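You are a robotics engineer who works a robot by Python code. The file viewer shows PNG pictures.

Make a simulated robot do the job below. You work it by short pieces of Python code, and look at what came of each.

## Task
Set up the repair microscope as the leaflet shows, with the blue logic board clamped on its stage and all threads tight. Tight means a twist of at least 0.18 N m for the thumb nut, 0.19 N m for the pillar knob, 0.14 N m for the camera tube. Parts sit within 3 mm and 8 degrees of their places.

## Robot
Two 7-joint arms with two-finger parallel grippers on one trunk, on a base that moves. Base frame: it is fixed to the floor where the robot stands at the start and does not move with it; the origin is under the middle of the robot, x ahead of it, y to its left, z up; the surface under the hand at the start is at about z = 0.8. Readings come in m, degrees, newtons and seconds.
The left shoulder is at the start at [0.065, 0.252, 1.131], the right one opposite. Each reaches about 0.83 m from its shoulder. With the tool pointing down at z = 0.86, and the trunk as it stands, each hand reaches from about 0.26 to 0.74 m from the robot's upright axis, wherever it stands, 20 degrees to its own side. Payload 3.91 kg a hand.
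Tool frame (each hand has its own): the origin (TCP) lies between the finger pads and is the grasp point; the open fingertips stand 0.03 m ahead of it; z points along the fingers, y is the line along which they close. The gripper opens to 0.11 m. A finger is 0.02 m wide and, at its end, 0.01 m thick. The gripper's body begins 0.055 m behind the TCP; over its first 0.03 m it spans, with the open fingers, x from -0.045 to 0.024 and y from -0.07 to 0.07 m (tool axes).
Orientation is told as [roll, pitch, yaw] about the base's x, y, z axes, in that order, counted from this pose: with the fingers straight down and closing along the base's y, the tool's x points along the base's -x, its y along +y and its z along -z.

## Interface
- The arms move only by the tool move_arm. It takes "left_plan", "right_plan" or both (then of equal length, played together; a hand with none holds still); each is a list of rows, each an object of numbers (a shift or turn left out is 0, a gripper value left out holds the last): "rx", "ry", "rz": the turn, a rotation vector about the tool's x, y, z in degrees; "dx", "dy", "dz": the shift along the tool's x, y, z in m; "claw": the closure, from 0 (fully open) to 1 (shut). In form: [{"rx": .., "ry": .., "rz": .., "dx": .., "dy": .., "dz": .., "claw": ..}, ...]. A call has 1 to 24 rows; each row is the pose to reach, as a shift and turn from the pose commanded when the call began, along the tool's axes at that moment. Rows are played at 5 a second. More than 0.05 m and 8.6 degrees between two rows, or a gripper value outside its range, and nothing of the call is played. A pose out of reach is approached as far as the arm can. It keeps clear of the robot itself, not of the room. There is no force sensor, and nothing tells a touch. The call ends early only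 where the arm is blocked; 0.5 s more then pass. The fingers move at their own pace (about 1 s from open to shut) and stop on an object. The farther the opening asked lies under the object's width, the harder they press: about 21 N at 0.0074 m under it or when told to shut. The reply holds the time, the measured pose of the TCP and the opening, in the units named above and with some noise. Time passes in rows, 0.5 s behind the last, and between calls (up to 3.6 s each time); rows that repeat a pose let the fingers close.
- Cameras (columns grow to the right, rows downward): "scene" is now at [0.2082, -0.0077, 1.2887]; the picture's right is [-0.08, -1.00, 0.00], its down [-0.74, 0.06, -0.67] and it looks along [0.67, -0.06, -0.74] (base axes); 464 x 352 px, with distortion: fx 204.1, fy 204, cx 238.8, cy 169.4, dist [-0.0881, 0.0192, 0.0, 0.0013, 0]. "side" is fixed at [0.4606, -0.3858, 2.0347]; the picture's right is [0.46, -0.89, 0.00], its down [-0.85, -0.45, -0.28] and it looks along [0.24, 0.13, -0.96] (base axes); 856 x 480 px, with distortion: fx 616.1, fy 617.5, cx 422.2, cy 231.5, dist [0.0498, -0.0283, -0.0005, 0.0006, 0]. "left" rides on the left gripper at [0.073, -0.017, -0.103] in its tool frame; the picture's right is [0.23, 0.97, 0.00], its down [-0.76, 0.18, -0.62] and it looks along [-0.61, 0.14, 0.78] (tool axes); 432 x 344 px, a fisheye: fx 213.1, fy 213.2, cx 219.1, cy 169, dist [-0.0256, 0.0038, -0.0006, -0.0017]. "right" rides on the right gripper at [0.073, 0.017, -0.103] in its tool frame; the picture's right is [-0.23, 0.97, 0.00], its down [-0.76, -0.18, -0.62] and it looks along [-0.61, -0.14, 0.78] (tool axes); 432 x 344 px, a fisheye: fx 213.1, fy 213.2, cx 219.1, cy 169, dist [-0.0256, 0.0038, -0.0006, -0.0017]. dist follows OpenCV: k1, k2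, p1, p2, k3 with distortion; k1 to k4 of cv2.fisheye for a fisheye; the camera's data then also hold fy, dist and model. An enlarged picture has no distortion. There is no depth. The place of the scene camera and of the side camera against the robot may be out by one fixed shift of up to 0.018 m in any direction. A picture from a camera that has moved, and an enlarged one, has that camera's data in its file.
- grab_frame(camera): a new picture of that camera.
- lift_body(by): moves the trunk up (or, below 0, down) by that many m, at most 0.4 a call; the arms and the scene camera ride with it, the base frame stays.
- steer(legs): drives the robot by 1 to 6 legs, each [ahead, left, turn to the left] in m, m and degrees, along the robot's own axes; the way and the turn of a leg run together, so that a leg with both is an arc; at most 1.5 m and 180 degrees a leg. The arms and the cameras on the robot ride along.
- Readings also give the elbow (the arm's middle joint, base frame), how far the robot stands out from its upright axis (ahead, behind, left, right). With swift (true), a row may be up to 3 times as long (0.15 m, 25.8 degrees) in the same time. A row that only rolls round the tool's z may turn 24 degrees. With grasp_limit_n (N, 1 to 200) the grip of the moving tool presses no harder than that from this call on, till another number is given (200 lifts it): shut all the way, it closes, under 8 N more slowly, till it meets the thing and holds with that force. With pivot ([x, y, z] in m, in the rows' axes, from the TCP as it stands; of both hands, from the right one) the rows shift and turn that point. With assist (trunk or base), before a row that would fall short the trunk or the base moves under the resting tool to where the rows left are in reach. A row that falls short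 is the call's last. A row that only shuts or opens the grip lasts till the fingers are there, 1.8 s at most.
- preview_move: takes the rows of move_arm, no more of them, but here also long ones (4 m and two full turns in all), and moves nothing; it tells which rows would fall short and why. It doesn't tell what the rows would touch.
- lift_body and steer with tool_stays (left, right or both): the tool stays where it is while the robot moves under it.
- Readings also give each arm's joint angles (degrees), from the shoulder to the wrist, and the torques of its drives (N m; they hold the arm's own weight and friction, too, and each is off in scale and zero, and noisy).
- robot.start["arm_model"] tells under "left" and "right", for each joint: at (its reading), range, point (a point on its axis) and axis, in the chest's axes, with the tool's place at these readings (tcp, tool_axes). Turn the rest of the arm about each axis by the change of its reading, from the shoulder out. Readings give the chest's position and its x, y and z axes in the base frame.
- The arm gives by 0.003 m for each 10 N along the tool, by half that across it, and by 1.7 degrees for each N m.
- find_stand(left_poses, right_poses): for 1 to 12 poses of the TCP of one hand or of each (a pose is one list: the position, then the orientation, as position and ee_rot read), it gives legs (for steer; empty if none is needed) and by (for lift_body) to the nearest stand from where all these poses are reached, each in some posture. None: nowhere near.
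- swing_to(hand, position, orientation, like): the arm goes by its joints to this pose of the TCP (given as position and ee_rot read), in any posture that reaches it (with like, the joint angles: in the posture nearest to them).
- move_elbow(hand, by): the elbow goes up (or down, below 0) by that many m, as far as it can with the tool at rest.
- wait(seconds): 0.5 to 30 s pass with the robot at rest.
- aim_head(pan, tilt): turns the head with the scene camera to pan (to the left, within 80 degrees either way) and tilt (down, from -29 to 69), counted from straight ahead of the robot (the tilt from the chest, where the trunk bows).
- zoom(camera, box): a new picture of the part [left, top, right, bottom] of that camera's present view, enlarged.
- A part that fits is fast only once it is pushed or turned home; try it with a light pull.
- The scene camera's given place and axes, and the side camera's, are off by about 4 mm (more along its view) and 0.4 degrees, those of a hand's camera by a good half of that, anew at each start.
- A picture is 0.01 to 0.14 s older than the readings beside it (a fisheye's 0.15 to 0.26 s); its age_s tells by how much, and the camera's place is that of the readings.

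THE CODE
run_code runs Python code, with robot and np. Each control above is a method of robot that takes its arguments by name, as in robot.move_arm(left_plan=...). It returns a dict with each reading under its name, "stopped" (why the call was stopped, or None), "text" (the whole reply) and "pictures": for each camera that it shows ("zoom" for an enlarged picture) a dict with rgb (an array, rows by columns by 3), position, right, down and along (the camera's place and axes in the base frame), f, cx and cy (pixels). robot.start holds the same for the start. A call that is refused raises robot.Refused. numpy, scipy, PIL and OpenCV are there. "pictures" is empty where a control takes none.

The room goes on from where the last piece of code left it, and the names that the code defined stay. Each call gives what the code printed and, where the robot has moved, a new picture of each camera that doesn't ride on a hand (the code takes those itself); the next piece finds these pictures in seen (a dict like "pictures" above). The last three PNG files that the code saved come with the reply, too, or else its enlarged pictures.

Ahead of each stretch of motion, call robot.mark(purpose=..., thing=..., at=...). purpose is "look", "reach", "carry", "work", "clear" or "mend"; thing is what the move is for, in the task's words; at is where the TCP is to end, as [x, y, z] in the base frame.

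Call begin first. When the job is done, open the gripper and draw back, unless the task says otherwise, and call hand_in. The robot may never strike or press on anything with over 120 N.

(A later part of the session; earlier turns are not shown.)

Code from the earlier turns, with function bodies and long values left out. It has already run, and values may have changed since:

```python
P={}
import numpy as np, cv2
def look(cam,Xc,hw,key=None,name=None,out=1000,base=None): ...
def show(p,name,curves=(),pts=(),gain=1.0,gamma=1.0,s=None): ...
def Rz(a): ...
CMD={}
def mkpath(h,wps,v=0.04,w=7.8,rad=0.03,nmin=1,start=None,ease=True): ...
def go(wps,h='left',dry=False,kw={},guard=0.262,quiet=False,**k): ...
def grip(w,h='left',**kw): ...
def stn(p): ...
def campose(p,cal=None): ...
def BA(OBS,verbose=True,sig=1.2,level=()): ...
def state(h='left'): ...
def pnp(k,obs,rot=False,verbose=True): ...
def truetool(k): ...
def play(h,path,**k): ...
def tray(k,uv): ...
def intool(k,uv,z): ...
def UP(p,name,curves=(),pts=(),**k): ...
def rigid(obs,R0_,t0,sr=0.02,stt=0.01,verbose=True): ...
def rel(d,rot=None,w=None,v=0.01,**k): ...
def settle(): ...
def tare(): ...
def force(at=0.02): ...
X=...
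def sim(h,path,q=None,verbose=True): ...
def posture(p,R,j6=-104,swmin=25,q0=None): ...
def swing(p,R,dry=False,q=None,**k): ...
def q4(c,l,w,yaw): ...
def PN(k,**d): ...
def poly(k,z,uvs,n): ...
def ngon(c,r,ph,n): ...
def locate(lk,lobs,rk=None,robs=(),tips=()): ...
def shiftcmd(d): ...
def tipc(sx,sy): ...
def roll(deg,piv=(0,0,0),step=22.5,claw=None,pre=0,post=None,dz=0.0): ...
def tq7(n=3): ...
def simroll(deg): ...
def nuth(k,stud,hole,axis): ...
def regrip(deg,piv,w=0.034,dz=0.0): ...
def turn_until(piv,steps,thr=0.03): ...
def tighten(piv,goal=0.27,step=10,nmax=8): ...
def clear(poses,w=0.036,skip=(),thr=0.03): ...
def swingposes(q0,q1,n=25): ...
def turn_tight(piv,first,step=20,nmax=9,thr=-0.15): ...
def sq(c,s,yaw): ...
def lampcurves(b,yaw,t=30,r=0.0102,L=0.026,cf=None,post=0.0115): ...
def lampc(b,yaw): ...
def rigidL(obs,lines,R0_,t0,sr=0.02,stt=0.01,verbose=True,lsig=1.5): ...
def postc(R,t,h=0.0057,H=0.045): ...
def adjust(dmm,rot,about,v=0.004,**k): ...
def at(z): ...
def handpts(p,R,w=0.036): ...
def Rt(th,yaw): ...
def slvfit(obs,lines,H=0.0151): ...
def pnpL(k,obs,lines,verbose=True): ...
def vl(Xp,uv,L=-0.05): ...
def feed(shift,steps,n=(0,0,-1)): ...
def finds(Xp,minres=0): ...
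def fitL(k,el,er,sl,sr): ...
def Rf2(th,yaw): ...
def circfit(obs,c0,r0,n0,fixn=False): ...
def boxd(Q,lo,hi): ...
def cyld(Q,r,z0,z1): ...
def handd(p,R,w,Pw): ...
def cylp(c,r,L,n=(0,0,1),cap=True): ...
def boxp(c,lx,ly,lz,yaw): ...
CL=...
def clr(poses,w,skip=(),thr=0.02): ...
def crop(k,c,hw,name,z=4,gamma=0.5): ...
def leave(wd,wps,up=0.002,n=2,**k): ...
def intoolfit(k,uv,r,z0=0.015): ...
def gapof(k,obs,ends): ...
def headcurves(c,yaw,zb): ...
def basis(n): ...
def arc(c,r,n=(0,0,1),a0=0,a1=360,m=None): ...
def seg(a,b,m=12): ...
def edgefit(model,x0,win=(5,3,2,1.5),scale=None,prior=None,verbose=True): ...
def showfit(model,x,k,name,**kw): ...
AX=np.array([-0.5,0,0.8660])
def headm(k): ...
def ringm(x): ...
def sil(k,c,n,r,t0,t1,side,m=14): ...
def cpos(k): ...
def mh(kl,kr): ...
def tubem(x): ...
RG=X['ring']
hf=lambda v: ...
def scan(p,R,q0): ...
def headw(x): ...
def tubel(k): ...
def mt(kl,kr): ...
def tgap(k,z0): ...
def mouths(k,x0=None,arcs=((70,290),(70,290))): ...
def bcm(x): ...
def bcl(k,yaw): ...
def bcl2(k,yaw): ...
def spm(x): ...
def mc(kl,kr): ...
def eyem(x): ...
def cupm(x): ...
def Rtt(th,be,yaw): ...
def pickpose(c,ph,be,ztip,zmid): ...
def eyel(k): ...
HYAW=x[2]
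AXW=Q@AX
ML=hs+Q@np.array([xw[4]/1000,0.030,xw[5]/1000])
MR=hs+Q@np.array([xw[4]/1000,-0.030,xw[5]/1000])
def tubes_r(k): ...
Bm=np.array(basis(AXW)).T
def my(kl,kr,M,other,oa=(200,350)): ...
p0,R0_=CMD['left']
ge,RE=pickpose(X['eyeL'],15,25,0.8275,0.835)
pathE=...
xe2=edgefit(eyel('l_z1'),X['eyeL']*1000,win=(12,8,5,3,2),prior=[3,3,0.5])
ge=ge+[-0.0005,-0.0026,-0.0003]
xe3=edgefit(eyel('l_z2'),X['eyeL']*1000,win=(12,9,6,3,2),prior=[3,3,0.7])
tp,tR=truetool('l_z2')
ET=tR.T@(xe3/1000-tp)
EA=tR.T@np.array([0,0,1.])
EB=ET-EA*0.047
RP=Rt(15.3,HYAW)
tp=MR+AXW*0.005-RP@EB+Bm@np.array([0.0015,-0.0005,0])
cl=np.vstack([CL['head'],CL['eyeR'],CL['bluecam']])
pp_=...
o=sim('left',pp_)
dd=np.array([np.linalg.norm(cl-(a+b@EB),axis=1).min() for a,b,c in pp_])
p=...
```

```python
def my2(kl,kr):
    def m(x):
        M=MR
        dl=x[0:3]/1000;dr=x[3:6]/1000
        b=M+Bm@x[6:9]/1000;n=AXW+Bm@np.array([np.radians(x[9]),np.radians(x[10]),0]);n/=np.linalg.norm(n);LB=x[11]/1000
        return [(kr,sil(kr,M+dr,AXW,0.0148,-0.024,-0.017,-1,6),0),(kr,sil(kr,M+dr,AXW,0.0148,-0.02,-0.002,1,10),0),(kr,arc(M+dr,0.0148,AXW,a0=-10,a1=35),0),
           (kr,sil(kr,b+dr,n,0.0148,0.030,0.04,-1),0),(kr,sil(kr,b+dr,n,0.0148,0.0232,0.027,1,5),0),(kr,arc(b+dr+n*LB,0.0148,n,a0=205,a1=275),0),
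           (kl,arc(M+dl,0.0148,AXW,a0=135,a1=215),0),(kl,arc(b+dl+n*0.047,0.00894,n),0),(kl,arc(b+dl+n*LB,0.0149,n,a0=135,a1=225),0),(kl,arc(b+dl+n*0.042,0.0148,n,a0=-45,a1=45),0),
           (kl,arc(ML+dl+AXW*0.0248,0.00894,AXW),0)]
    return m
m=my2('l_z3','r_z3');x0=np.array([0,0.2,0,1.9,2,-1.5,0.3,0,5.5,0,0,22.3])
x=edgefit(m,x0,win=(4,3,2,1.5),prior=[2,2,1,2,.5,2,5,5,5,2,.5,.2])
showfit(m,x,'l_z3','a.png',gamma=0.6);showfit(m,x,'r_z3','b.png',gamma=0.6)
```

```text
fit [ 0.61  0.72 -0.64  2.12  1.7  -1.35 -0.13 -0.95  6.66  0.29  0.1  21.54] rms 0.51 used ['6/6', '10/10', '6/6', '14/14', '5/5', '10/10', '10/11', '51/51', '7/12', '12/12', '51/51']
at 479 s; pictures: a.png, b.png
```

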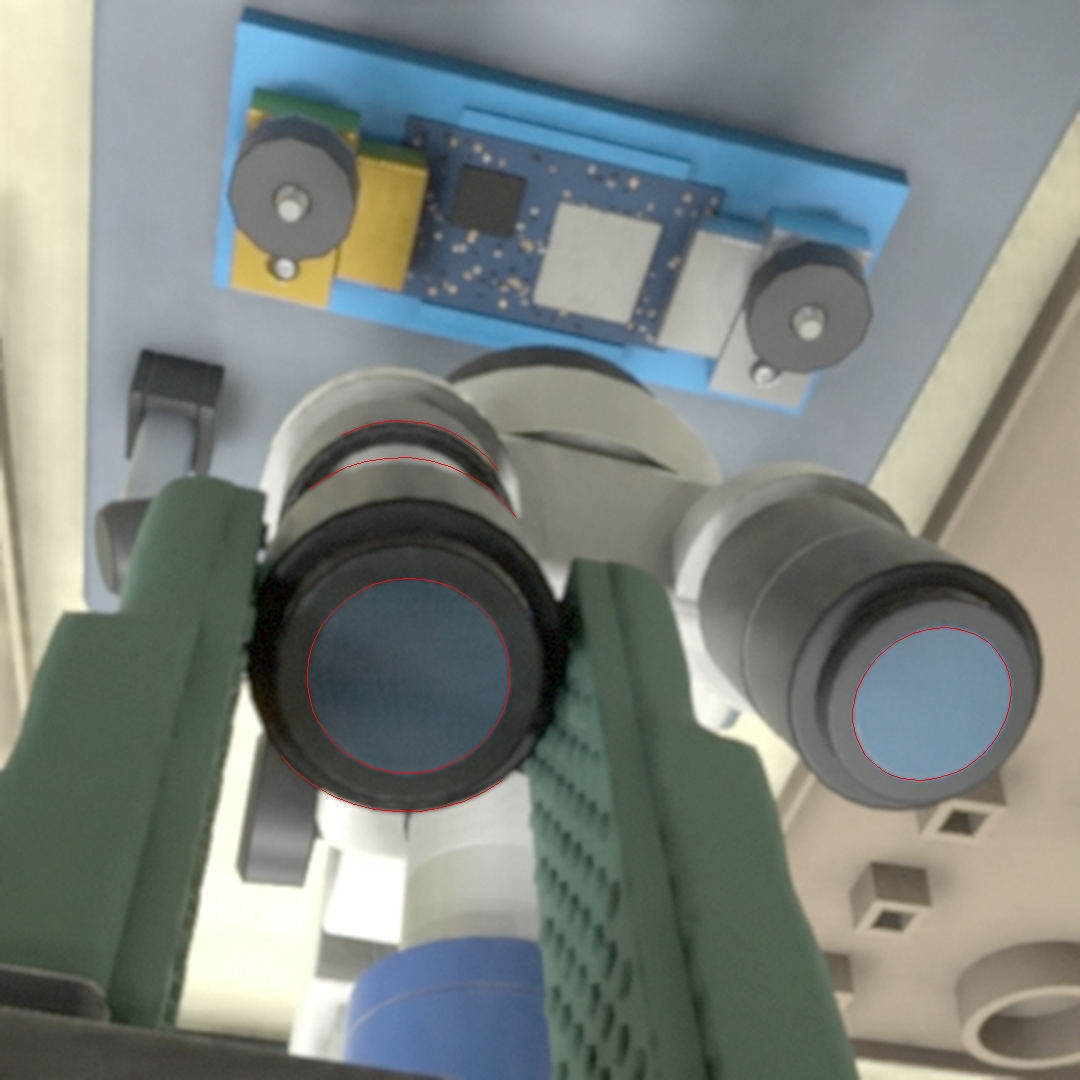

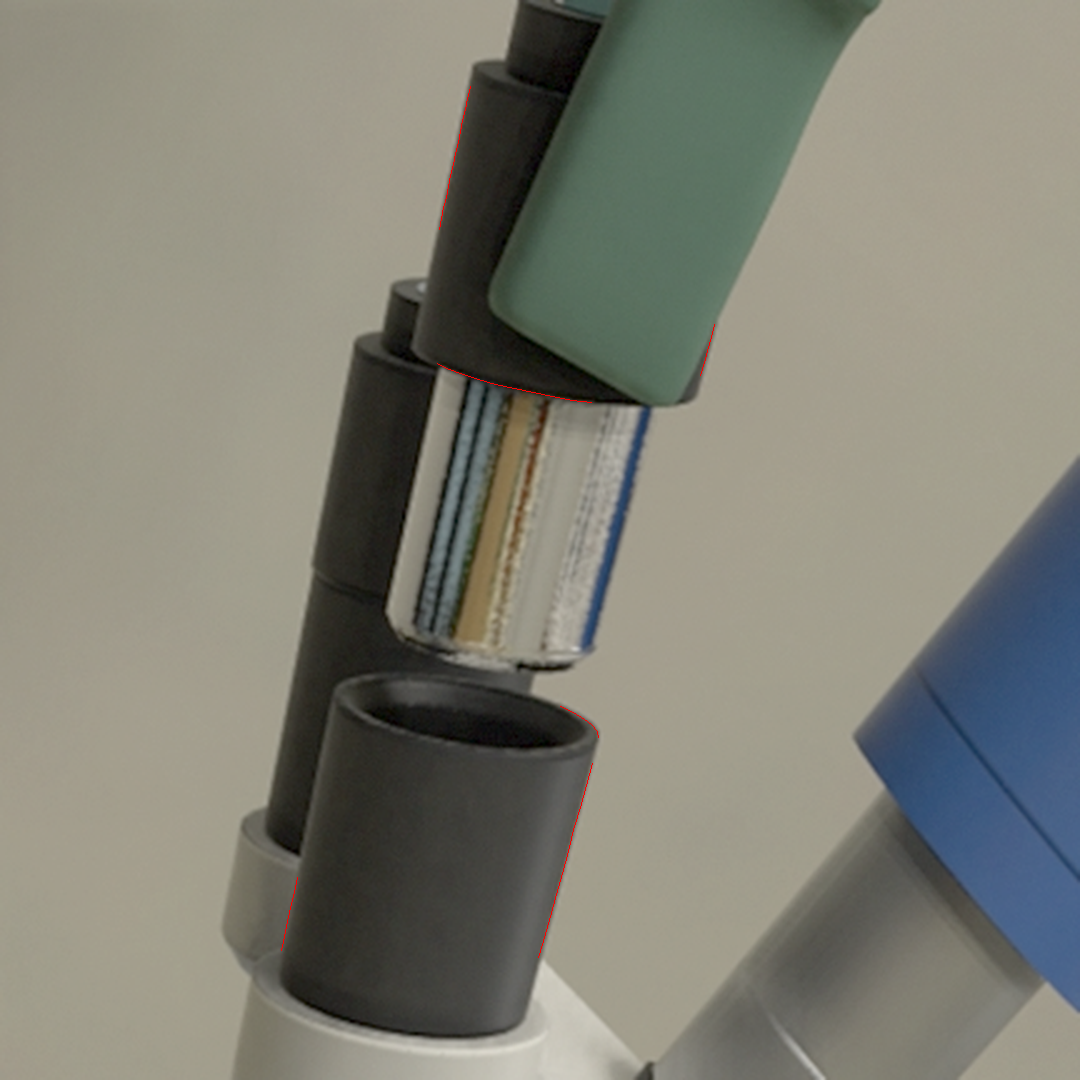

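```python
tare()
F=feed(Bm@np.array([0.1,0.6,0]),[2,5,8,11,15],n=-AXW);print('axial',F[:3]@-AXW)
if F[:3]@-AXW<5:
    F=feed([0,0,0],[4,8,11.5,14,15.5],n=-AXW);print('axial',F[:3]@-AXW)
    if F[:3]@-AXW<4.5:
        F=feed([0,0,0],[1.7],n=-AXW);print('axial',F[:3]@-AXW)
p=look('right',MR+AXW*0.008,0.042,'r_z4');show(p,'b.png',gamma=0.6)
```

```text
left t 479.8 pos [0.4596, -0.1797, 1.0326] rot [-0.1, -15.2, -5.3] w 0.0289 
  q [93.0, 34.4, -89.6, 133.8, 67.9, -92.3, 93.3] tq [10.32, 1.11, 7.4, 0.59, 0.0, -0.03, 0.1] elb [0.429, 0.1333, 1.2119]
  err mm [0.81 0.7  0.59] deg [-0.09  0.11  0.02]
  hand pushes with F [-0.2  2.7 -0.3] M [-0.29 -0.12 -0.06] dtq [-0.33  1.42 -0.17  0.18 -0.04 -0.24  0.01]
axial -0.02272182915345434
left t 481.0 pos [0.4671, -0.1801, 1.0214] rot [-0.1, -15.3, -5.3] w 0.0289 
  q [91.6, 34.2, -90.7, 131.9, 65.7, -91.1, 92.1] tq [9.19, 1.18, 6.02, -0.29, -0.33, 0.22, 0.06] elb [0.4299, 0.1341, 1.2066]
  err mm [0.6  1.03 2.81] deg [-0.1   0.01  0.02]
  hand pushes with F [ 2.2  1.4 -6.4] M [-0.32 -0.23 -0.11] dtq [-1.46  1.49 -1.55 -0.7  -0.37  0.01 -0.03]
axial 6.569856180190077
at 481 s; pictures: scene, side, b.png
```

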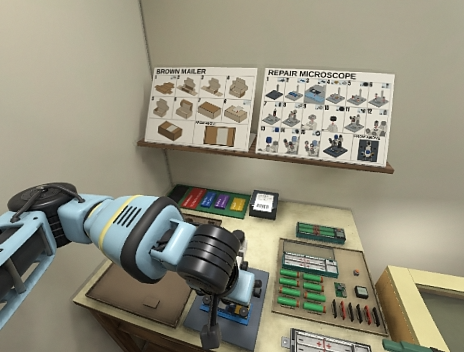

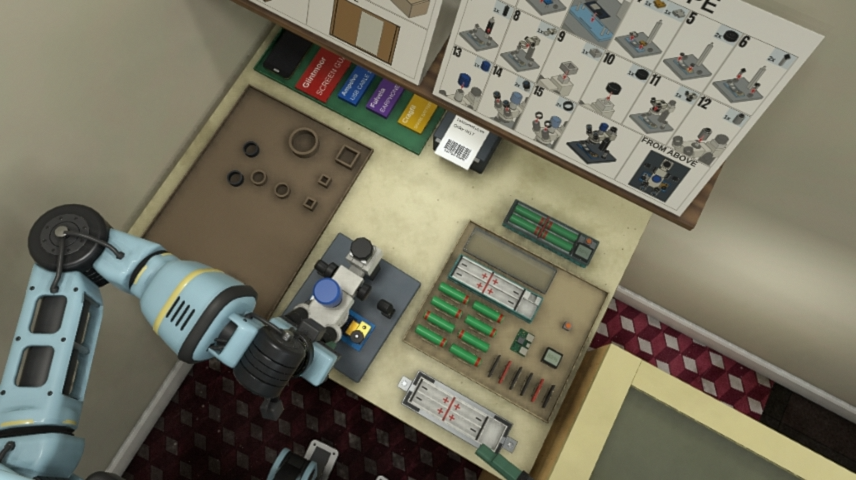

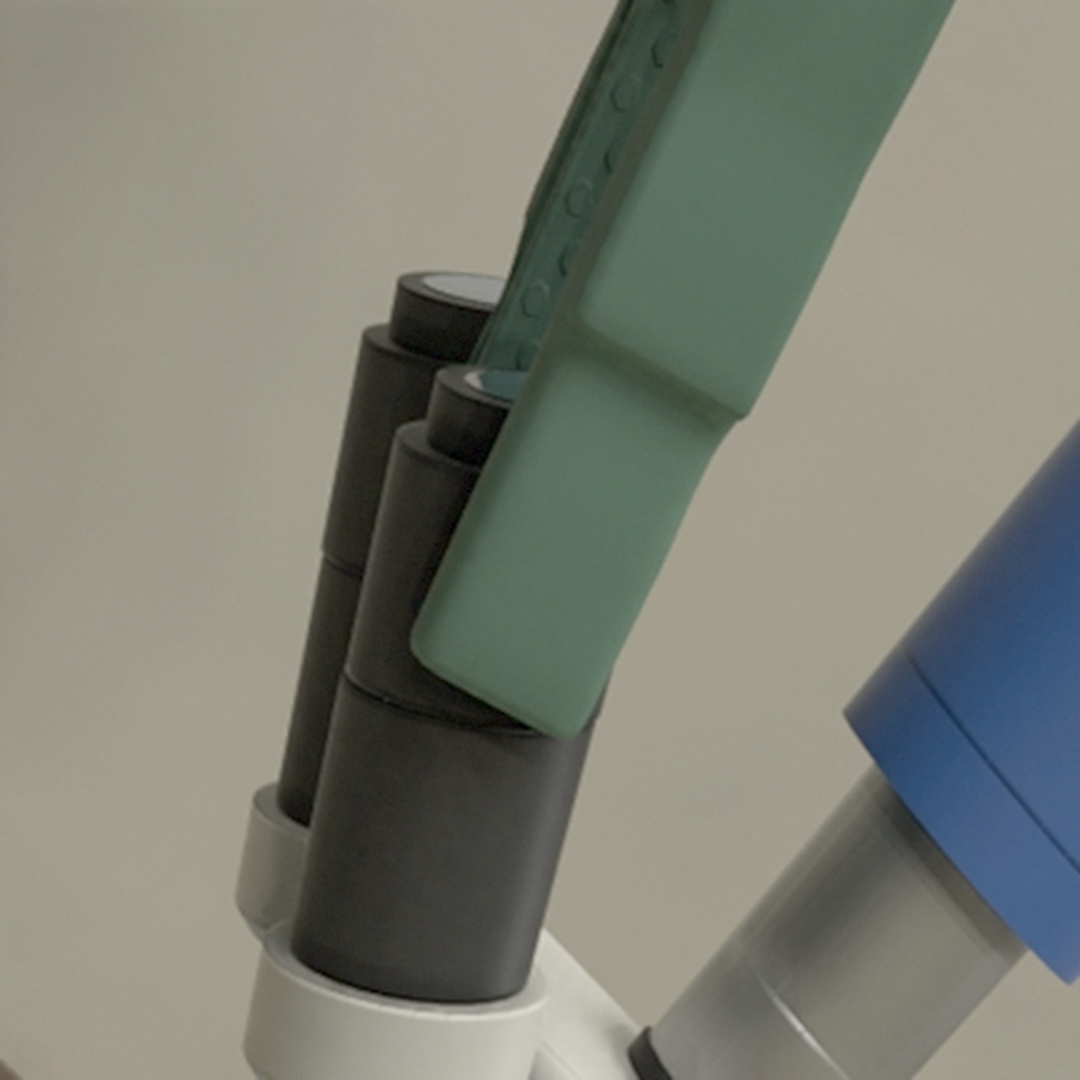

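```python
CL['eyeL']=cylp(MR+AXW*0.025,0.015,0.025,AXW)
CL['st1']=cylp(np.array([0.7077,0.1408,0.815]),0.016,0.014);CL['st2']=cylp(np.array([0.7063,0.0829,0.815]),0.016,0.014)
CL['cup1']=cylp(X['cup1'],0.016,0.0136);CL['cup2']=cylp(X['cup2'],0.016,0.0136)
p0,R0_=CMD['left']
ph=23;be=22
gu,RU=pickpose(X['cup1'],ph,be,0.8012+0.0018+0.01*np.sin(np.radians(ph)),0.8145)
pathU=leave(0.043,[(p0+[-0.008,0,0.02],R0_,0.043,0.025),(p0+[-0.012,0.0,0.058],Rtt(15,0,-7),0.043,0.025),(np.array([0.49,-0.09,1.085]),Rtt(15,5,-40),0.044),(np.array([0.58,0.02,1.04]),Rtt(17,15,-85),0.046),(np.array([0.72,0.16,0.92]),Rtt(ph,be,-143),0.048),(gu+[0,0,0.026],RU,0.048,0.018)],up=0.001,rad=0.012)
o=sim('left',pathU);print(len(pathU))
clr([(a,b) for a,b,c in pathU[4:]],0.044,thr=0.03);clr([(gu,RU)],0.042,thr=0.03)
qg=sim('left',mkpath('left',[(gu,RU)],start=(gu+[0,0,0.026],RU),v=0.02),q=o[0])[0]
UT=RU.T@(X['cup1']-gu);UA=RU.T@np.array([0,0,1.]);print(UT,UA)
RP=Rt(30-ph,HYAW);tp=ML+AXW*(0.0248+0.005+0.0136)-RP@UT
pp_=mkpath('left',[(gu+[0,0,0.03],RU,None,0.016),(np.array([0.68,0.10,0.96]),Rtt(20,20,-120)),(np.array([0.53,-0.03,1.08]),Rtt(12,5,-55)),(tp+AXW*0.022+[0,0.015,0.005],Rtt(30-ph,HYAW,HYAW-8)),(tp+AXW*0.012,RP,None,0.02),(tp,RP,None,0.01),(tp-AXW*0.015,RP)],start=(gu,RU),rad=0.012)
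sim('left',pp_,q=qg);print(tp)
```

```text
sim left rows 27 err 0.0000 elbow ymax 0.244 zmin 1.163 end [0.398 0.164 1.163] q [  83.   40. -101.   47.   80.  -46. -142.] j6 -96..-46 j7 -142..93 j2min 33
27
clr {'cup1': (15.9, 'finger', 22), 'floor': (28.0, 'finger', 22)}
clr {'cup1': (5.1, 'finger', 0), 'floor': (2.1, 'finger', 0)}
sim left rows 3 err 0.0000 elbow ymax 0.160 zmin 1.146 end [0.402 0.149 1.146] q [  80.   37. -100.   41.   82.  -43. -145.] j6 -45..-43 j7 -145..-143 j2min 37
[0.0001 0.     0.0215] [ 0.3907  0.     -0.9205]
sim left rows 25 err 0.0000 elbow ymax 0.238 zmin 1.151 end [0.393 0.186 1.231] q [ 96.  45. -91. 132.  78. -88.  82.] j6 -90..-44 j7 -144..83 j2min 38
[ 0.4566 -0.1199  1.0467]
at 481 s; pictures: none, as the robot has not moved
```

```python
robot.mark(purpose='reach',thing='eyecup',at=gu.tolist())
r=play('left',pathU);settle();state()
p=look('left',X['cup1'],0.04,'l_u1')
def cupl(k,be):
    def m(x):
        c=x[:3]/1000
        return [(k,arc(c,0.0159,a0=be+100,a1=be+260),0),(k,arc(c,0.0127),0),(k,arc(c-[0,0,0.0136],0.0127,a0=be+110,a1=be+250),0)]
    return m
xu=edgefit(cupl('l_u1',be),X['cup1']*1000,win=(12,8,5,3,2),prior=[3,3,1.5]);showfit(cupl('l_u1',be),xu,'l_u1','b.png',gamma=0.7)
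p=look('side',RG+[-0.035,0,0.055],0.062,'sd_u1')
def lenses(k):
    def m(x):
        return [(k,arc(np.array([x[0],x[1],0])/1000+[0,0,(ML+AXW*0.0248)[2]],0.00894,AXW),0),(k,arc(np.array([x[2],x[3],0])/1000+[0,0,(ML+AXW*0.0248)[2]],0.00894,AXW),0)]
    return m
x0=np.r_[(ML+AXW*0.0248)[:2],(MR+AXW*0.0248)[:2]]*1000;xl=edgefit(lenses('sd_u1'),x0,win=(6,3,2));print(x0,np.degrees(np.arctan2(-(xl[0]-xl[2]),xl[1]-xl[3])));showfit(lenses('sd_u1'),xl,'sd_u1','a.png',gamma=0.7)
p=look('right',(ML+MR)/2+AXW*0.015,0.045,'r_u1');show(p,'c.png',gamma=0.6)
```

```text
left t 487.5 pos [0.7455, 0.189, 0.8609] rot [-0.1, 23.2, -158.2] w 0.0475 
  q [83.0, 41.6, -99.4, 49.5, 77.6, -46.2, -140.8] tq [15.06, 2.94, 5.77, -1.23, 0.01, 0.44, 0.09] elb [0.3946, 0.1707, 1.1606]
  err mm [-2.02  2.28  0.38] deg [ 0.16 -0.15 -0.16]
cam-cmd [-2.4  2.2 -0.3] [ 0.33 -0.09 -0.04] read-cmd [-2.2  2.1  0.1]
fit [756.27 190.76 815.28] rms 0.42 used ['22/22', '51/51', '13/20']
fit [ 468.05 -120.31  461.98 -179.96] rms 0.16 used ['51/51', '51/51']
[ 468.3061 -120.9664  462.7142 -180.7052] -5.811042687787313
at 488 s; pictures: scene, side, b.png, a.png, c.png
```

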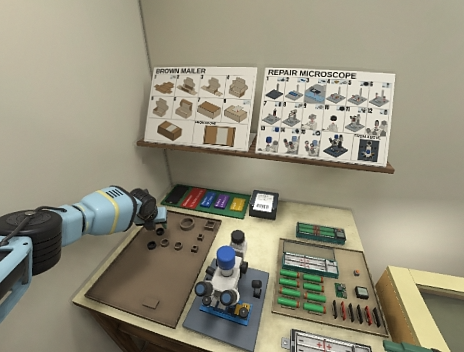

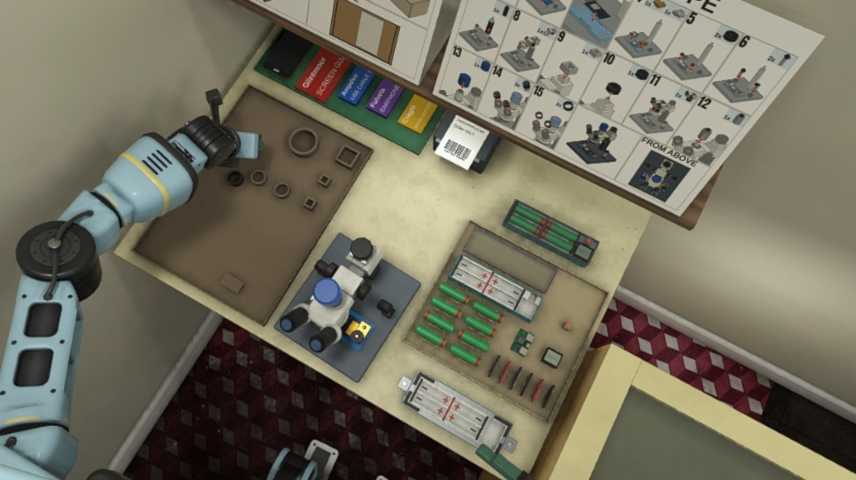

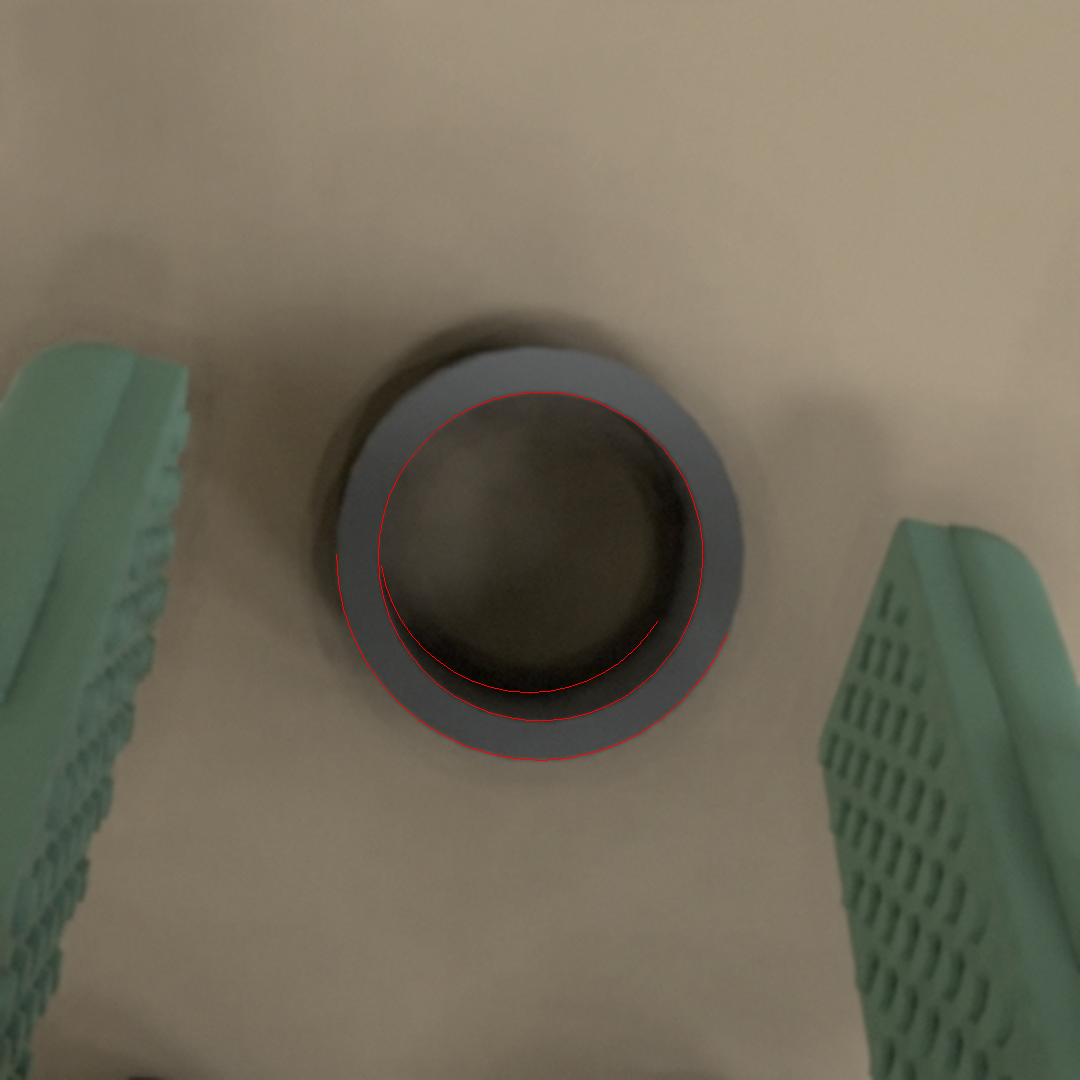

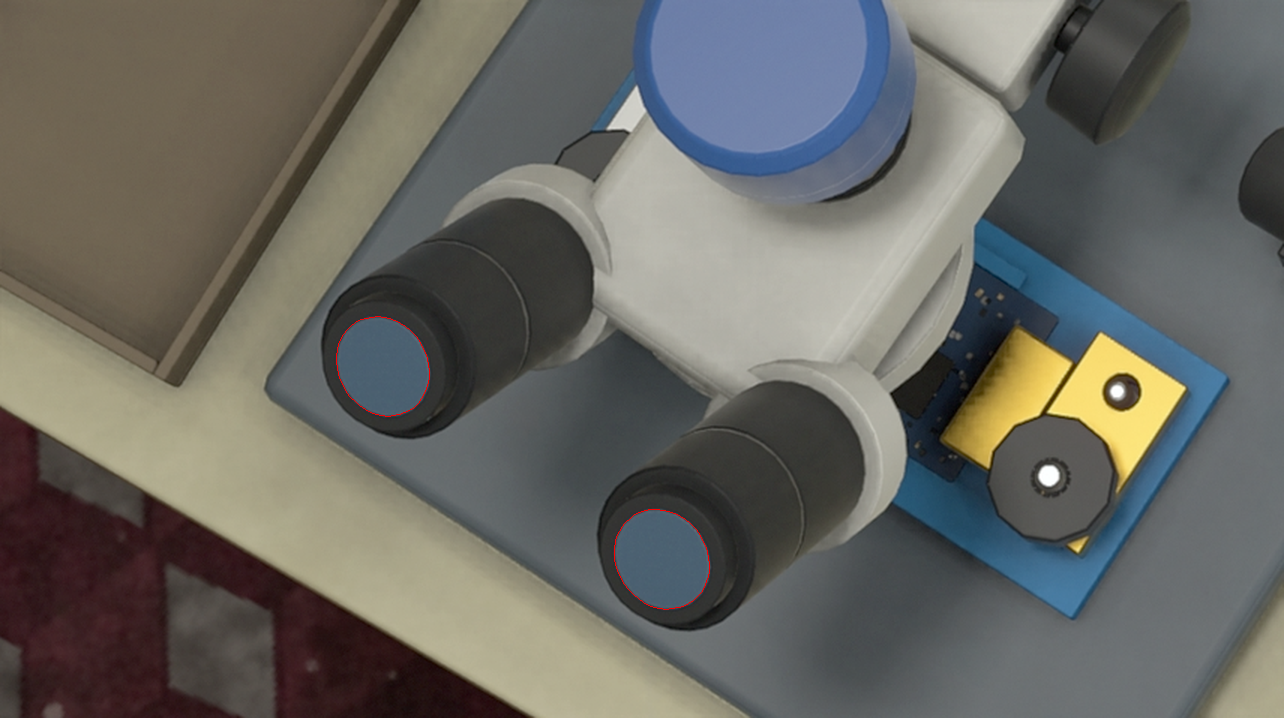

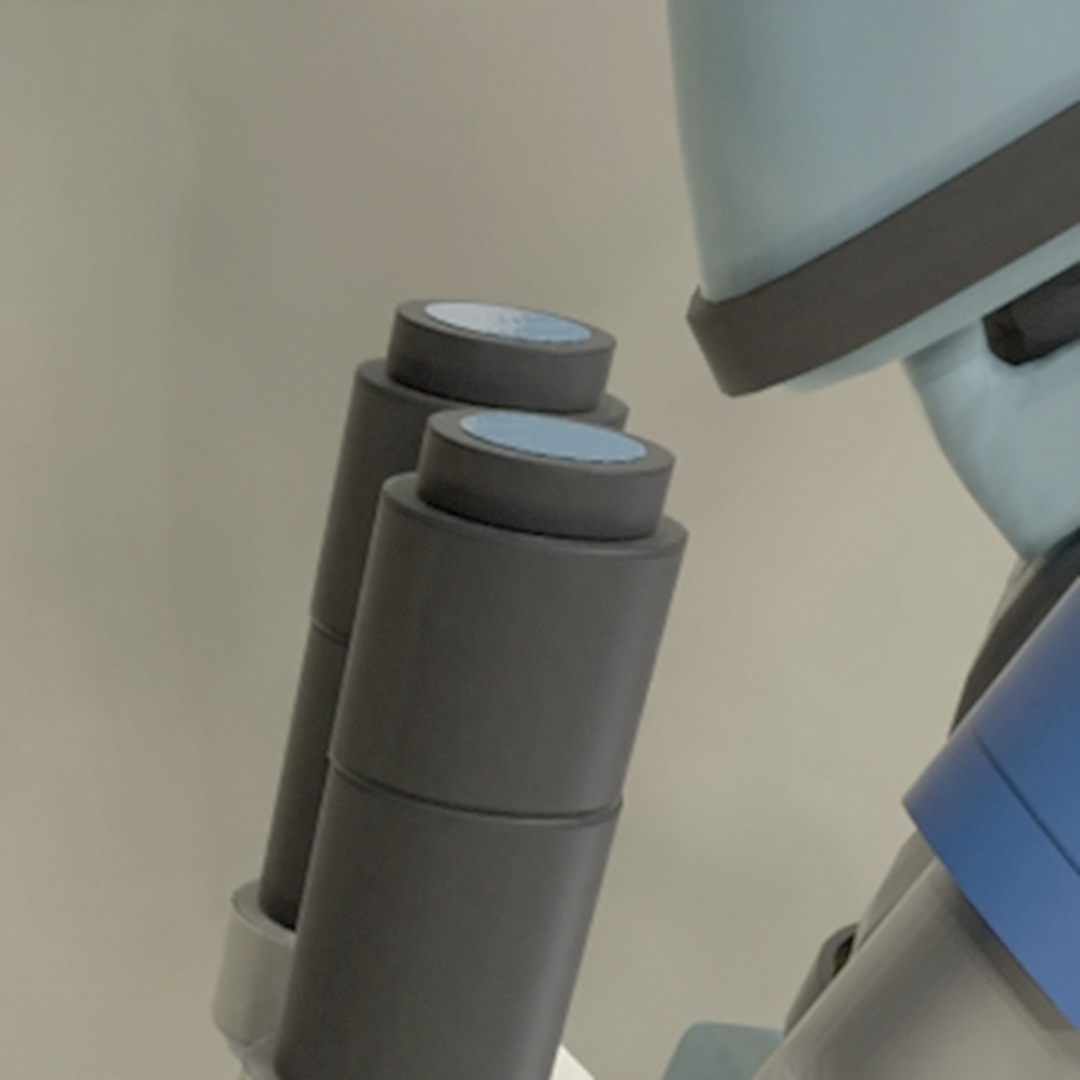

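```python
LL=np.array([xl[0]/1000,xl[1]/1000,(ML+AXW*0.0248)[2]]);LR=np.array([xl[2]/1000,xl[3]/1000,LL[2]])
HYAW=-5.8;AXW=Rz(HYAW)@AX;Bm=np.array(basis(AXW)).T
gu=gu+[0.003,-0.0013,0.0005]
robot.mark(purpose='reach',thing='eyecup',at=gu.tolist())
r=go([(gu+[0,0,0.012],RU,0.044),(gu,RU,0.041,0.008)],v=0.013)
r=grip(0);settle();state()
p=look('left',X['cup1'],0.035,'l_u2')
def cupl(k,be):
    def m(x):
        c=x[:3]/1000
        return [(k,arc(c,0.0159,a0=be+125,a1=be+235),0),(k,arc(c,0.0127),0)]
    return m
xu=edgefit(cupl('l_u2',be),X['cup1']*1000,win=(12,8,5,3,2),prior=[3,3,1.5]);showfit(cupl('l_u2',be),xu,'l_u2','b.png',gamma=0.7)
tp,tR=truetool('l_u2');UT=tR.T@(xu/1000-tp);UA=tR.T@np.array([0,0,1.]);print(UT,UA)
```

```text
left t 489.0 pos [0.7506, 0.1888, 0.8367] rot [-0.2, 23.2, -158.1] w 0.0405 
  q [79.8, 37.6, -97.9, 41.9, 79.6, -44.0, -144.9] tq [15.98, 3.41, 5.32, -1.0, 0.08, 0.65, 0.17] elb [0.4014, 0.1502, 1.1417]
  err mm [0.08 3.38 1.68] deg [ 0.25 -0.12 -0.02]
left t 489.6 pos [0.7508, 0.1886, 0.8368] rot [-0.2, 23.2, -158.1] w 0.031 
  q [79.8, 37.6, -97.9, 41.9, 79.6, -44.0, -144.9] tq [15.77, 3.07, 5.23, -1.0, 0.1, 0.54, 0.12] elb [0.4014, 0.1502, 1.1417]
  err mm [0.28 3.18 1.78] deg [ 0.25 -0.12 -0.02]
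cam-cmd [-2.4  2.9  0.4] [ 0.23 -0.01 -0.08] read-cmd [0.2 3.1 1.7]
fit [754.33 190.92 814.91] rms 0.34 used ['15/15', '50/51']
[-0.0019  0.      0.0215] [ 0.3923 -0.0037 -0.9198]
at 490 s; pictures: scene, side, b.png
```

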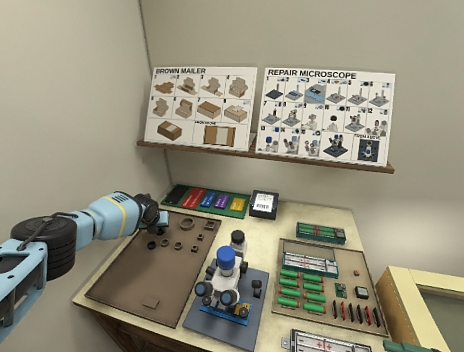

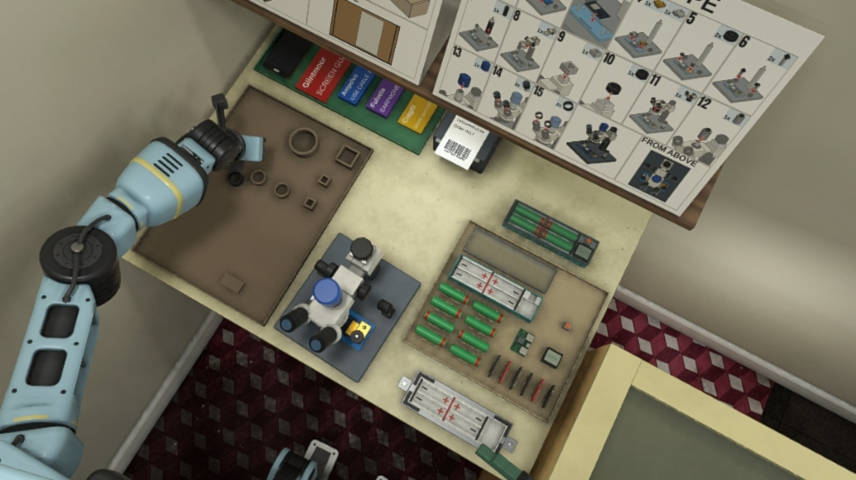

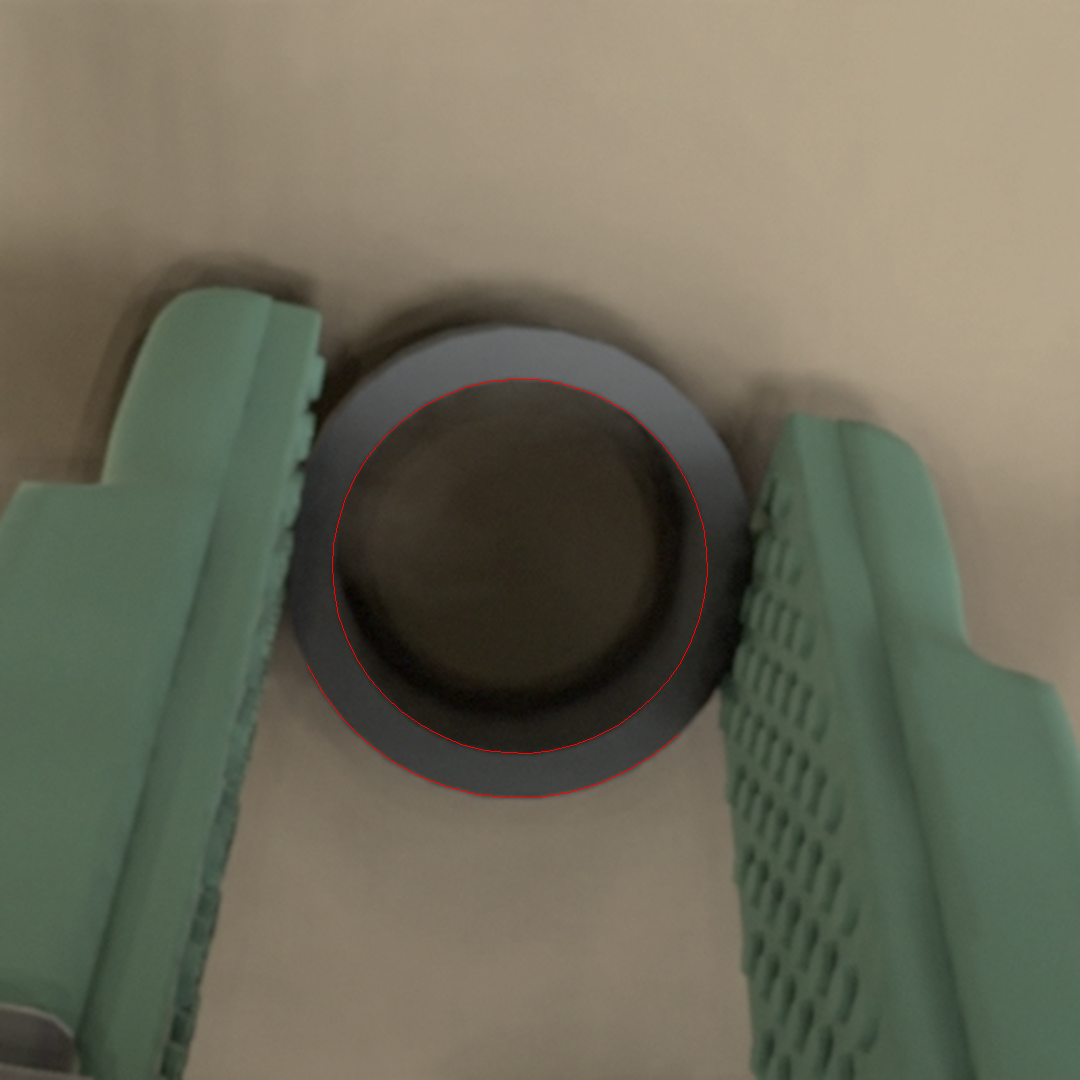

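```python
UB=UT-UA*0.0136
RP=Rt(30-23.1,HYAW);tp=LL+AXW*0.0045-RP@UB+Bm@np.array([0.0012,-0.0005,0])
print(RP@UA,AXW)
pp_=mkpath('left',[(gu+[0,0,0.03],RU,None,0.016),(np.array([0.68,0.10,0.96]),Rtt(20,20,-120)),(np.array([0.53,-0.03,1.08]),Rtt(12,5,-55)),(tp+AXW*0.022+[0,0.015,0.005],Rtt(7,HYAW,HYAW-8)),(tp+AXW*0.012,RP,None,0.02),(tp,RP,None,0.01)],rad=0.012)
o=sim('left',pp_)
clr([(a,b) for a,b,c in pp_[4:]],0.032,thr=0.04)
cl=np.vstack([CL['head'],CL['eyeR'],CL['eyeL'],CL['bluecam']])
dd=np.array([np.linalg.norm(cl-(a+b@UB),axis=1).min() for a,b,c in pp_]);print(np.round(dd,3))
if o[1]<1e-3 and dd[:-3].min()>0.022:
    robot.mark(purpose='carry',thing='eyecup',at=(tp-AXW*0.011).tolist())
    r=play('left',pp_);settle();state()
    p=look('left',LL+AXW*0.008,0.032,'l_u3');p=look('right',LL+AXW*0.003,0.035,'r_u3')
    def mu(kl,kr,L,left=True):
        def m(x):
            dl=x[0:3]/1000;dr=x[3:6]/1000
            b=L+Bm@x[6:9]/1000;n=AXW+Bm@np.array([np.radians(x[9]),np.radians(x[10]),0]);n/=np.linalg.norm(n)
            return [(kr,sil(kr,L+dr,AXW,0.012,-0.0045,-0.001,-1,5),0),(kr,sil(kr,L+dr,AXW,0.012,-0.0045,-0.001,1,5),0),(kr,arc(L+dr,0.00894,AXW,a0=190,a1=340),0),(kr,sil(kr,L+dr,AXW,0.0148,-0.024,-0.008,-1,8),0),
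               (kr,sil(kr,b+dr,n,0.0159,0.001,0.0125,-1,8),0),(kr,sil(kr,b+dr,n,0.0159,0.001,0.008,1,6),0),(kr,arc(b+dr,0.0159,n,a0=185,a1=335),0),
               (kl,arc(L+dl,0.00894,AXW),0),(kl,arc(b+dl+n*0.0136,0.0127,n),0),(kl,arc(b+dl+n*0.0136,0.0159,n,a0=-50,a1=50),0)]
        return m
    m=mu('l_u3','r_u3',LL);x0=np.array([0,0,0,1.5,2,-1.5,0,0,4.5,0,0])
    showfit(m,x0,'l_u3','a.png',gamma=0.6);showfit(m,x0,'r_u3','b.png',gamma=0.6)
```

```text
[-0.4978  0.0469  0.866 ] [-0.4974  0.0505  0.866 ]
sim left rows 24 err 0.0000 elbow ymax 0.239 zmin 1.148 end [0.394 0.189 1.226] q [ 95.  46. -87. 134.  80. -91.  82.] j6 -92..-45 j7 -144..83 j2min 38
clr {'eyeR': (7.4, 'finger', 19), 'eyeL': (20.8, 'finger', 19), 'head': (32.1, 'finger', 19)}
[0.392 0.387 0.368 0.341 0.315 0.289 0.265 0.243 0.221 0.2   0.179 0.161 0.145 0.132 0.114 0.099 0.082 0.063 0.046 0.033 0.03  0.021 0.009 0.005]
left t 495.2 pos [0.4542, -0.1166, 1.0469] rot [-0.1, -7.0, -6.0] w 0.031 
  q [97.4, 46.4, -89.5, 134.4, 80.4, -89.2, 82.0] tq [9.89, 0.44, 7.52, 0.34, 0.1, 0.31, 0.08] elb [0.3927, 0.1878, 1.2364]
  err mm [-1.39  2.9   0.17] deg [-0.11 -0.09 -0.21]
cam-cmd [-2.6  3.  -0.2] [-0.17 -0.22  0.2 ] read-cmd [-1.3  3.   0.5]
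at 496 s; pictures: scene, side, a.png, b.png
```

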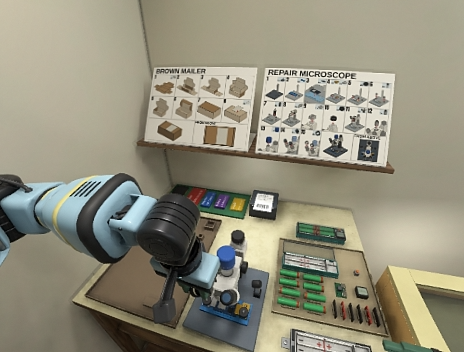

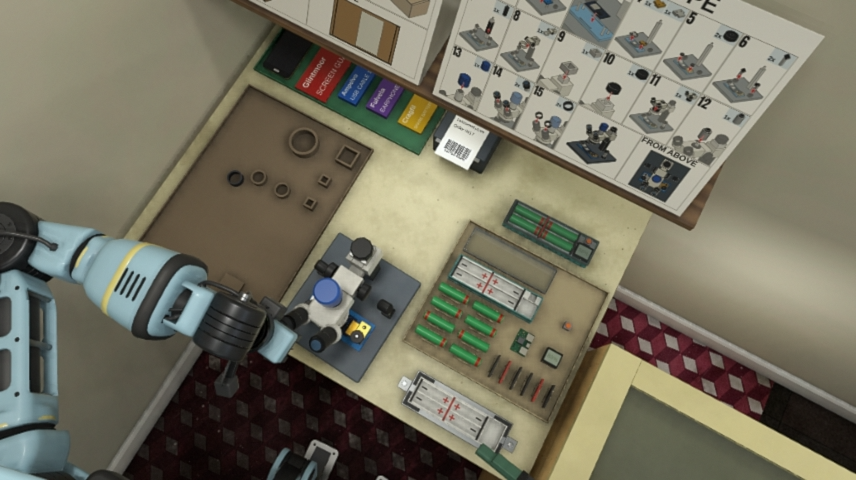

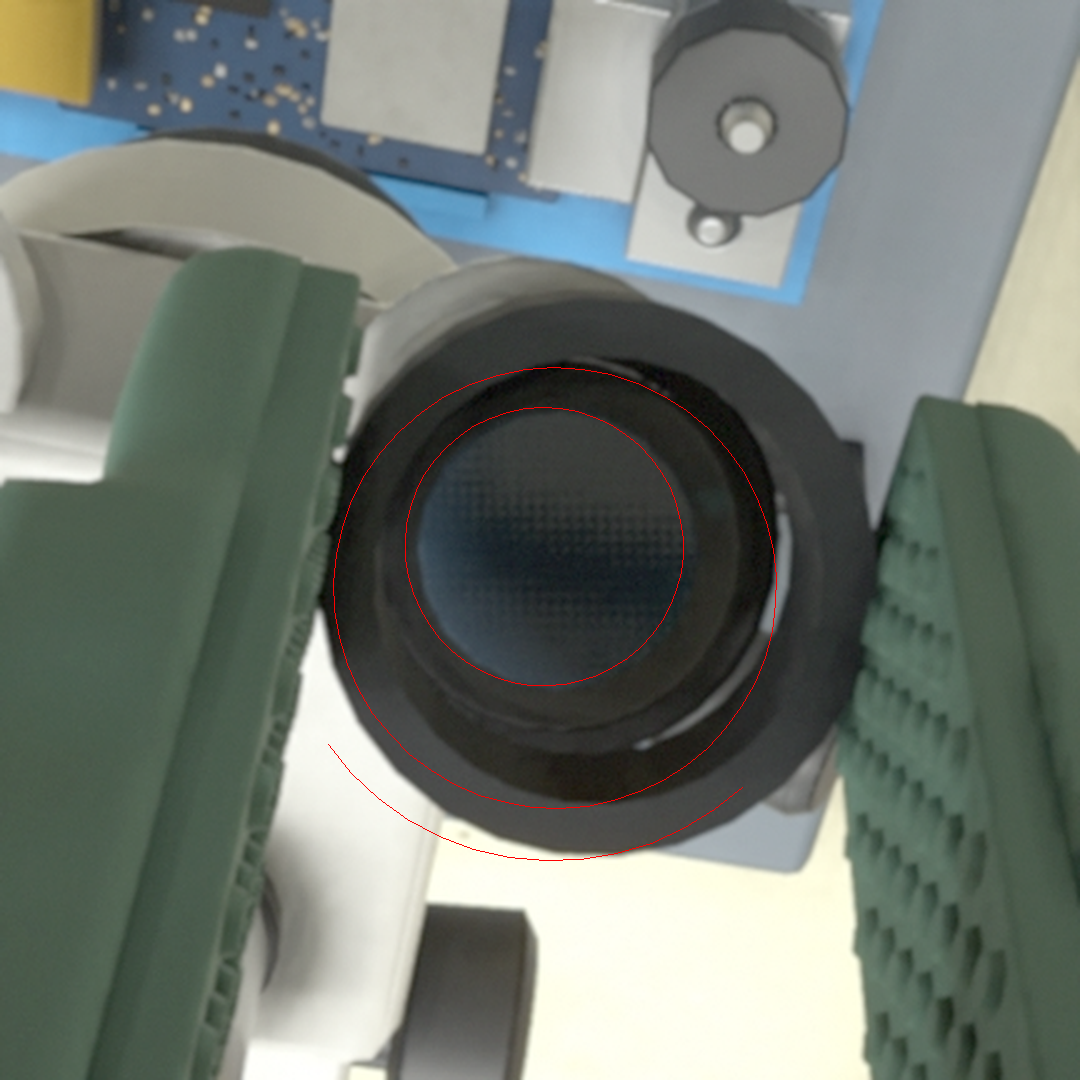

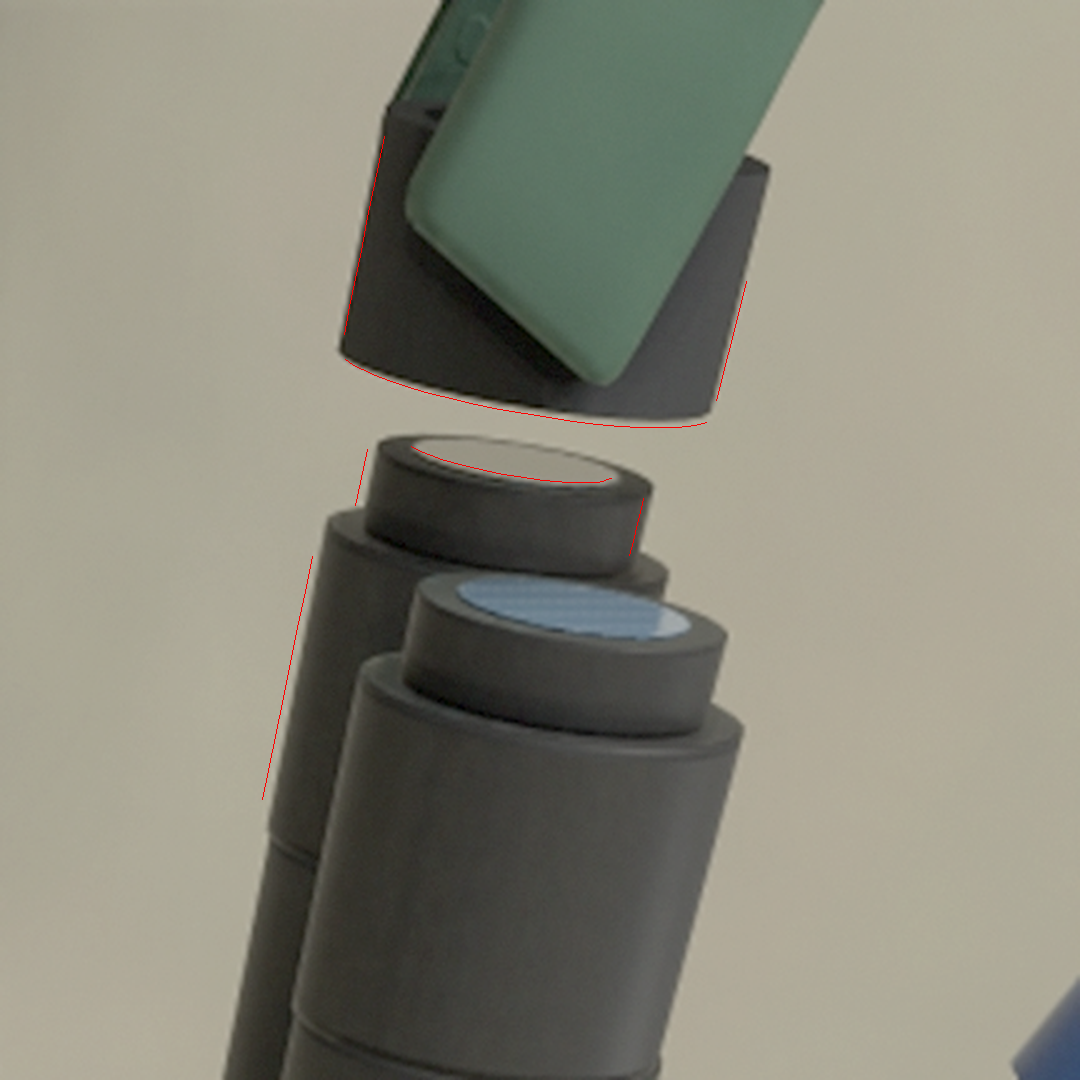

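```python
def blue(k):
    q=dict(P[k]);a=P[k]['rgb'].astype(float);d=np.clip((a[...,2]-a[...,0])/(a.mean(2)+25)*400+60,0,255)
    q['rgb']=np.dstack([d]*3).astype(np.uint8);P[k+'b']=q;return k+'b'
p=look('left',LL+AXW*0.008+[0,-0.018,0],0.052,'l_u4');blue('l_u4')
def mu(kl,kr,L,other=None,left=True):
    def m(x):
        dl=x[0:3]/1000;dr=x[3:6]/1000
        b=L+Bm@x[6:9]/1000;n=AXW+Bm@np.array([np.radians(x[9]),np.radians(x[10]),0]);n/=np.linalg.norm(n)
        o=[(kr,sil(kr,L+dr,AXW,0.0119,-0.0045,-0.001,-1,5),0),(kr,sil(kr,L+dr,AXW,0.0119,-0.0045,-0.001,1,5),0),(kr,arc(L+dr,0.0119,AXW,a0=15,a1=150),0),(kr,sil(kr,L+dr,AXW,0.0148,-0.024,-0.008,-1 if left else 1,8),0),
           (kr,sil(kr,b+dr,n,0.0158,0.001,0.0125,-1,8),0),(kr,sil(kr,b+dr,n,0.0158,0.001,0.0125,1,8),0),(kr,arc(b+dr,0.0158,n,a0=185,a1=335),0),
           (kl+'b',arc(L+dl,0.00894,AXW,a0=-110,a1=110),0),(kl,arc(b+dl+n*0.0136,0.0127,n,a0=-60,a1=100),0),(kl,arc(b+dl+n*0.0136,0.0158,n,a0=-50,a1=50),0),(kl,arc(b+dl+n*0.0136,0.0158,n,a0=115,a1=170),0)]
        if other is not None: o.append((kl,arc(other+dl,0.00894,AXW),0))
        return o
    return m
m=mu('l_u4','r_u3',LL,LR);x0=np.array([0,0.7,0,2.2,2,-1.3,-0.7,1.7,5.2,0,0])
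x=edgefit(m,x0,win=(5,3,2,1.5),prior=[2,2,1,2,.5,2,5,5,5,2,.5])
show(P['l_u4'],'a.png',curves=[pts for kk,pts,pol in m(x) if kk.startswith('l_')],gamma=0.45);showfit(m,x,'r_u3','b.png',gamma=0.6);showfit(m,x,'l_u4b','c.png')
```

```text
fit [ 0.14  0.66  0.41  2.48  2.01 -1.39 -1.13  1.56  4.9  -0.04  0.72] rms 0.49 used ['5/5', '3/5', '19/19', '8/8', '8/8', '2/8', '21/21', '29/31', '20/22', '14/14', '6/7', '51/51']
at 496 s; pictures: a.png, b.png, c.png
```

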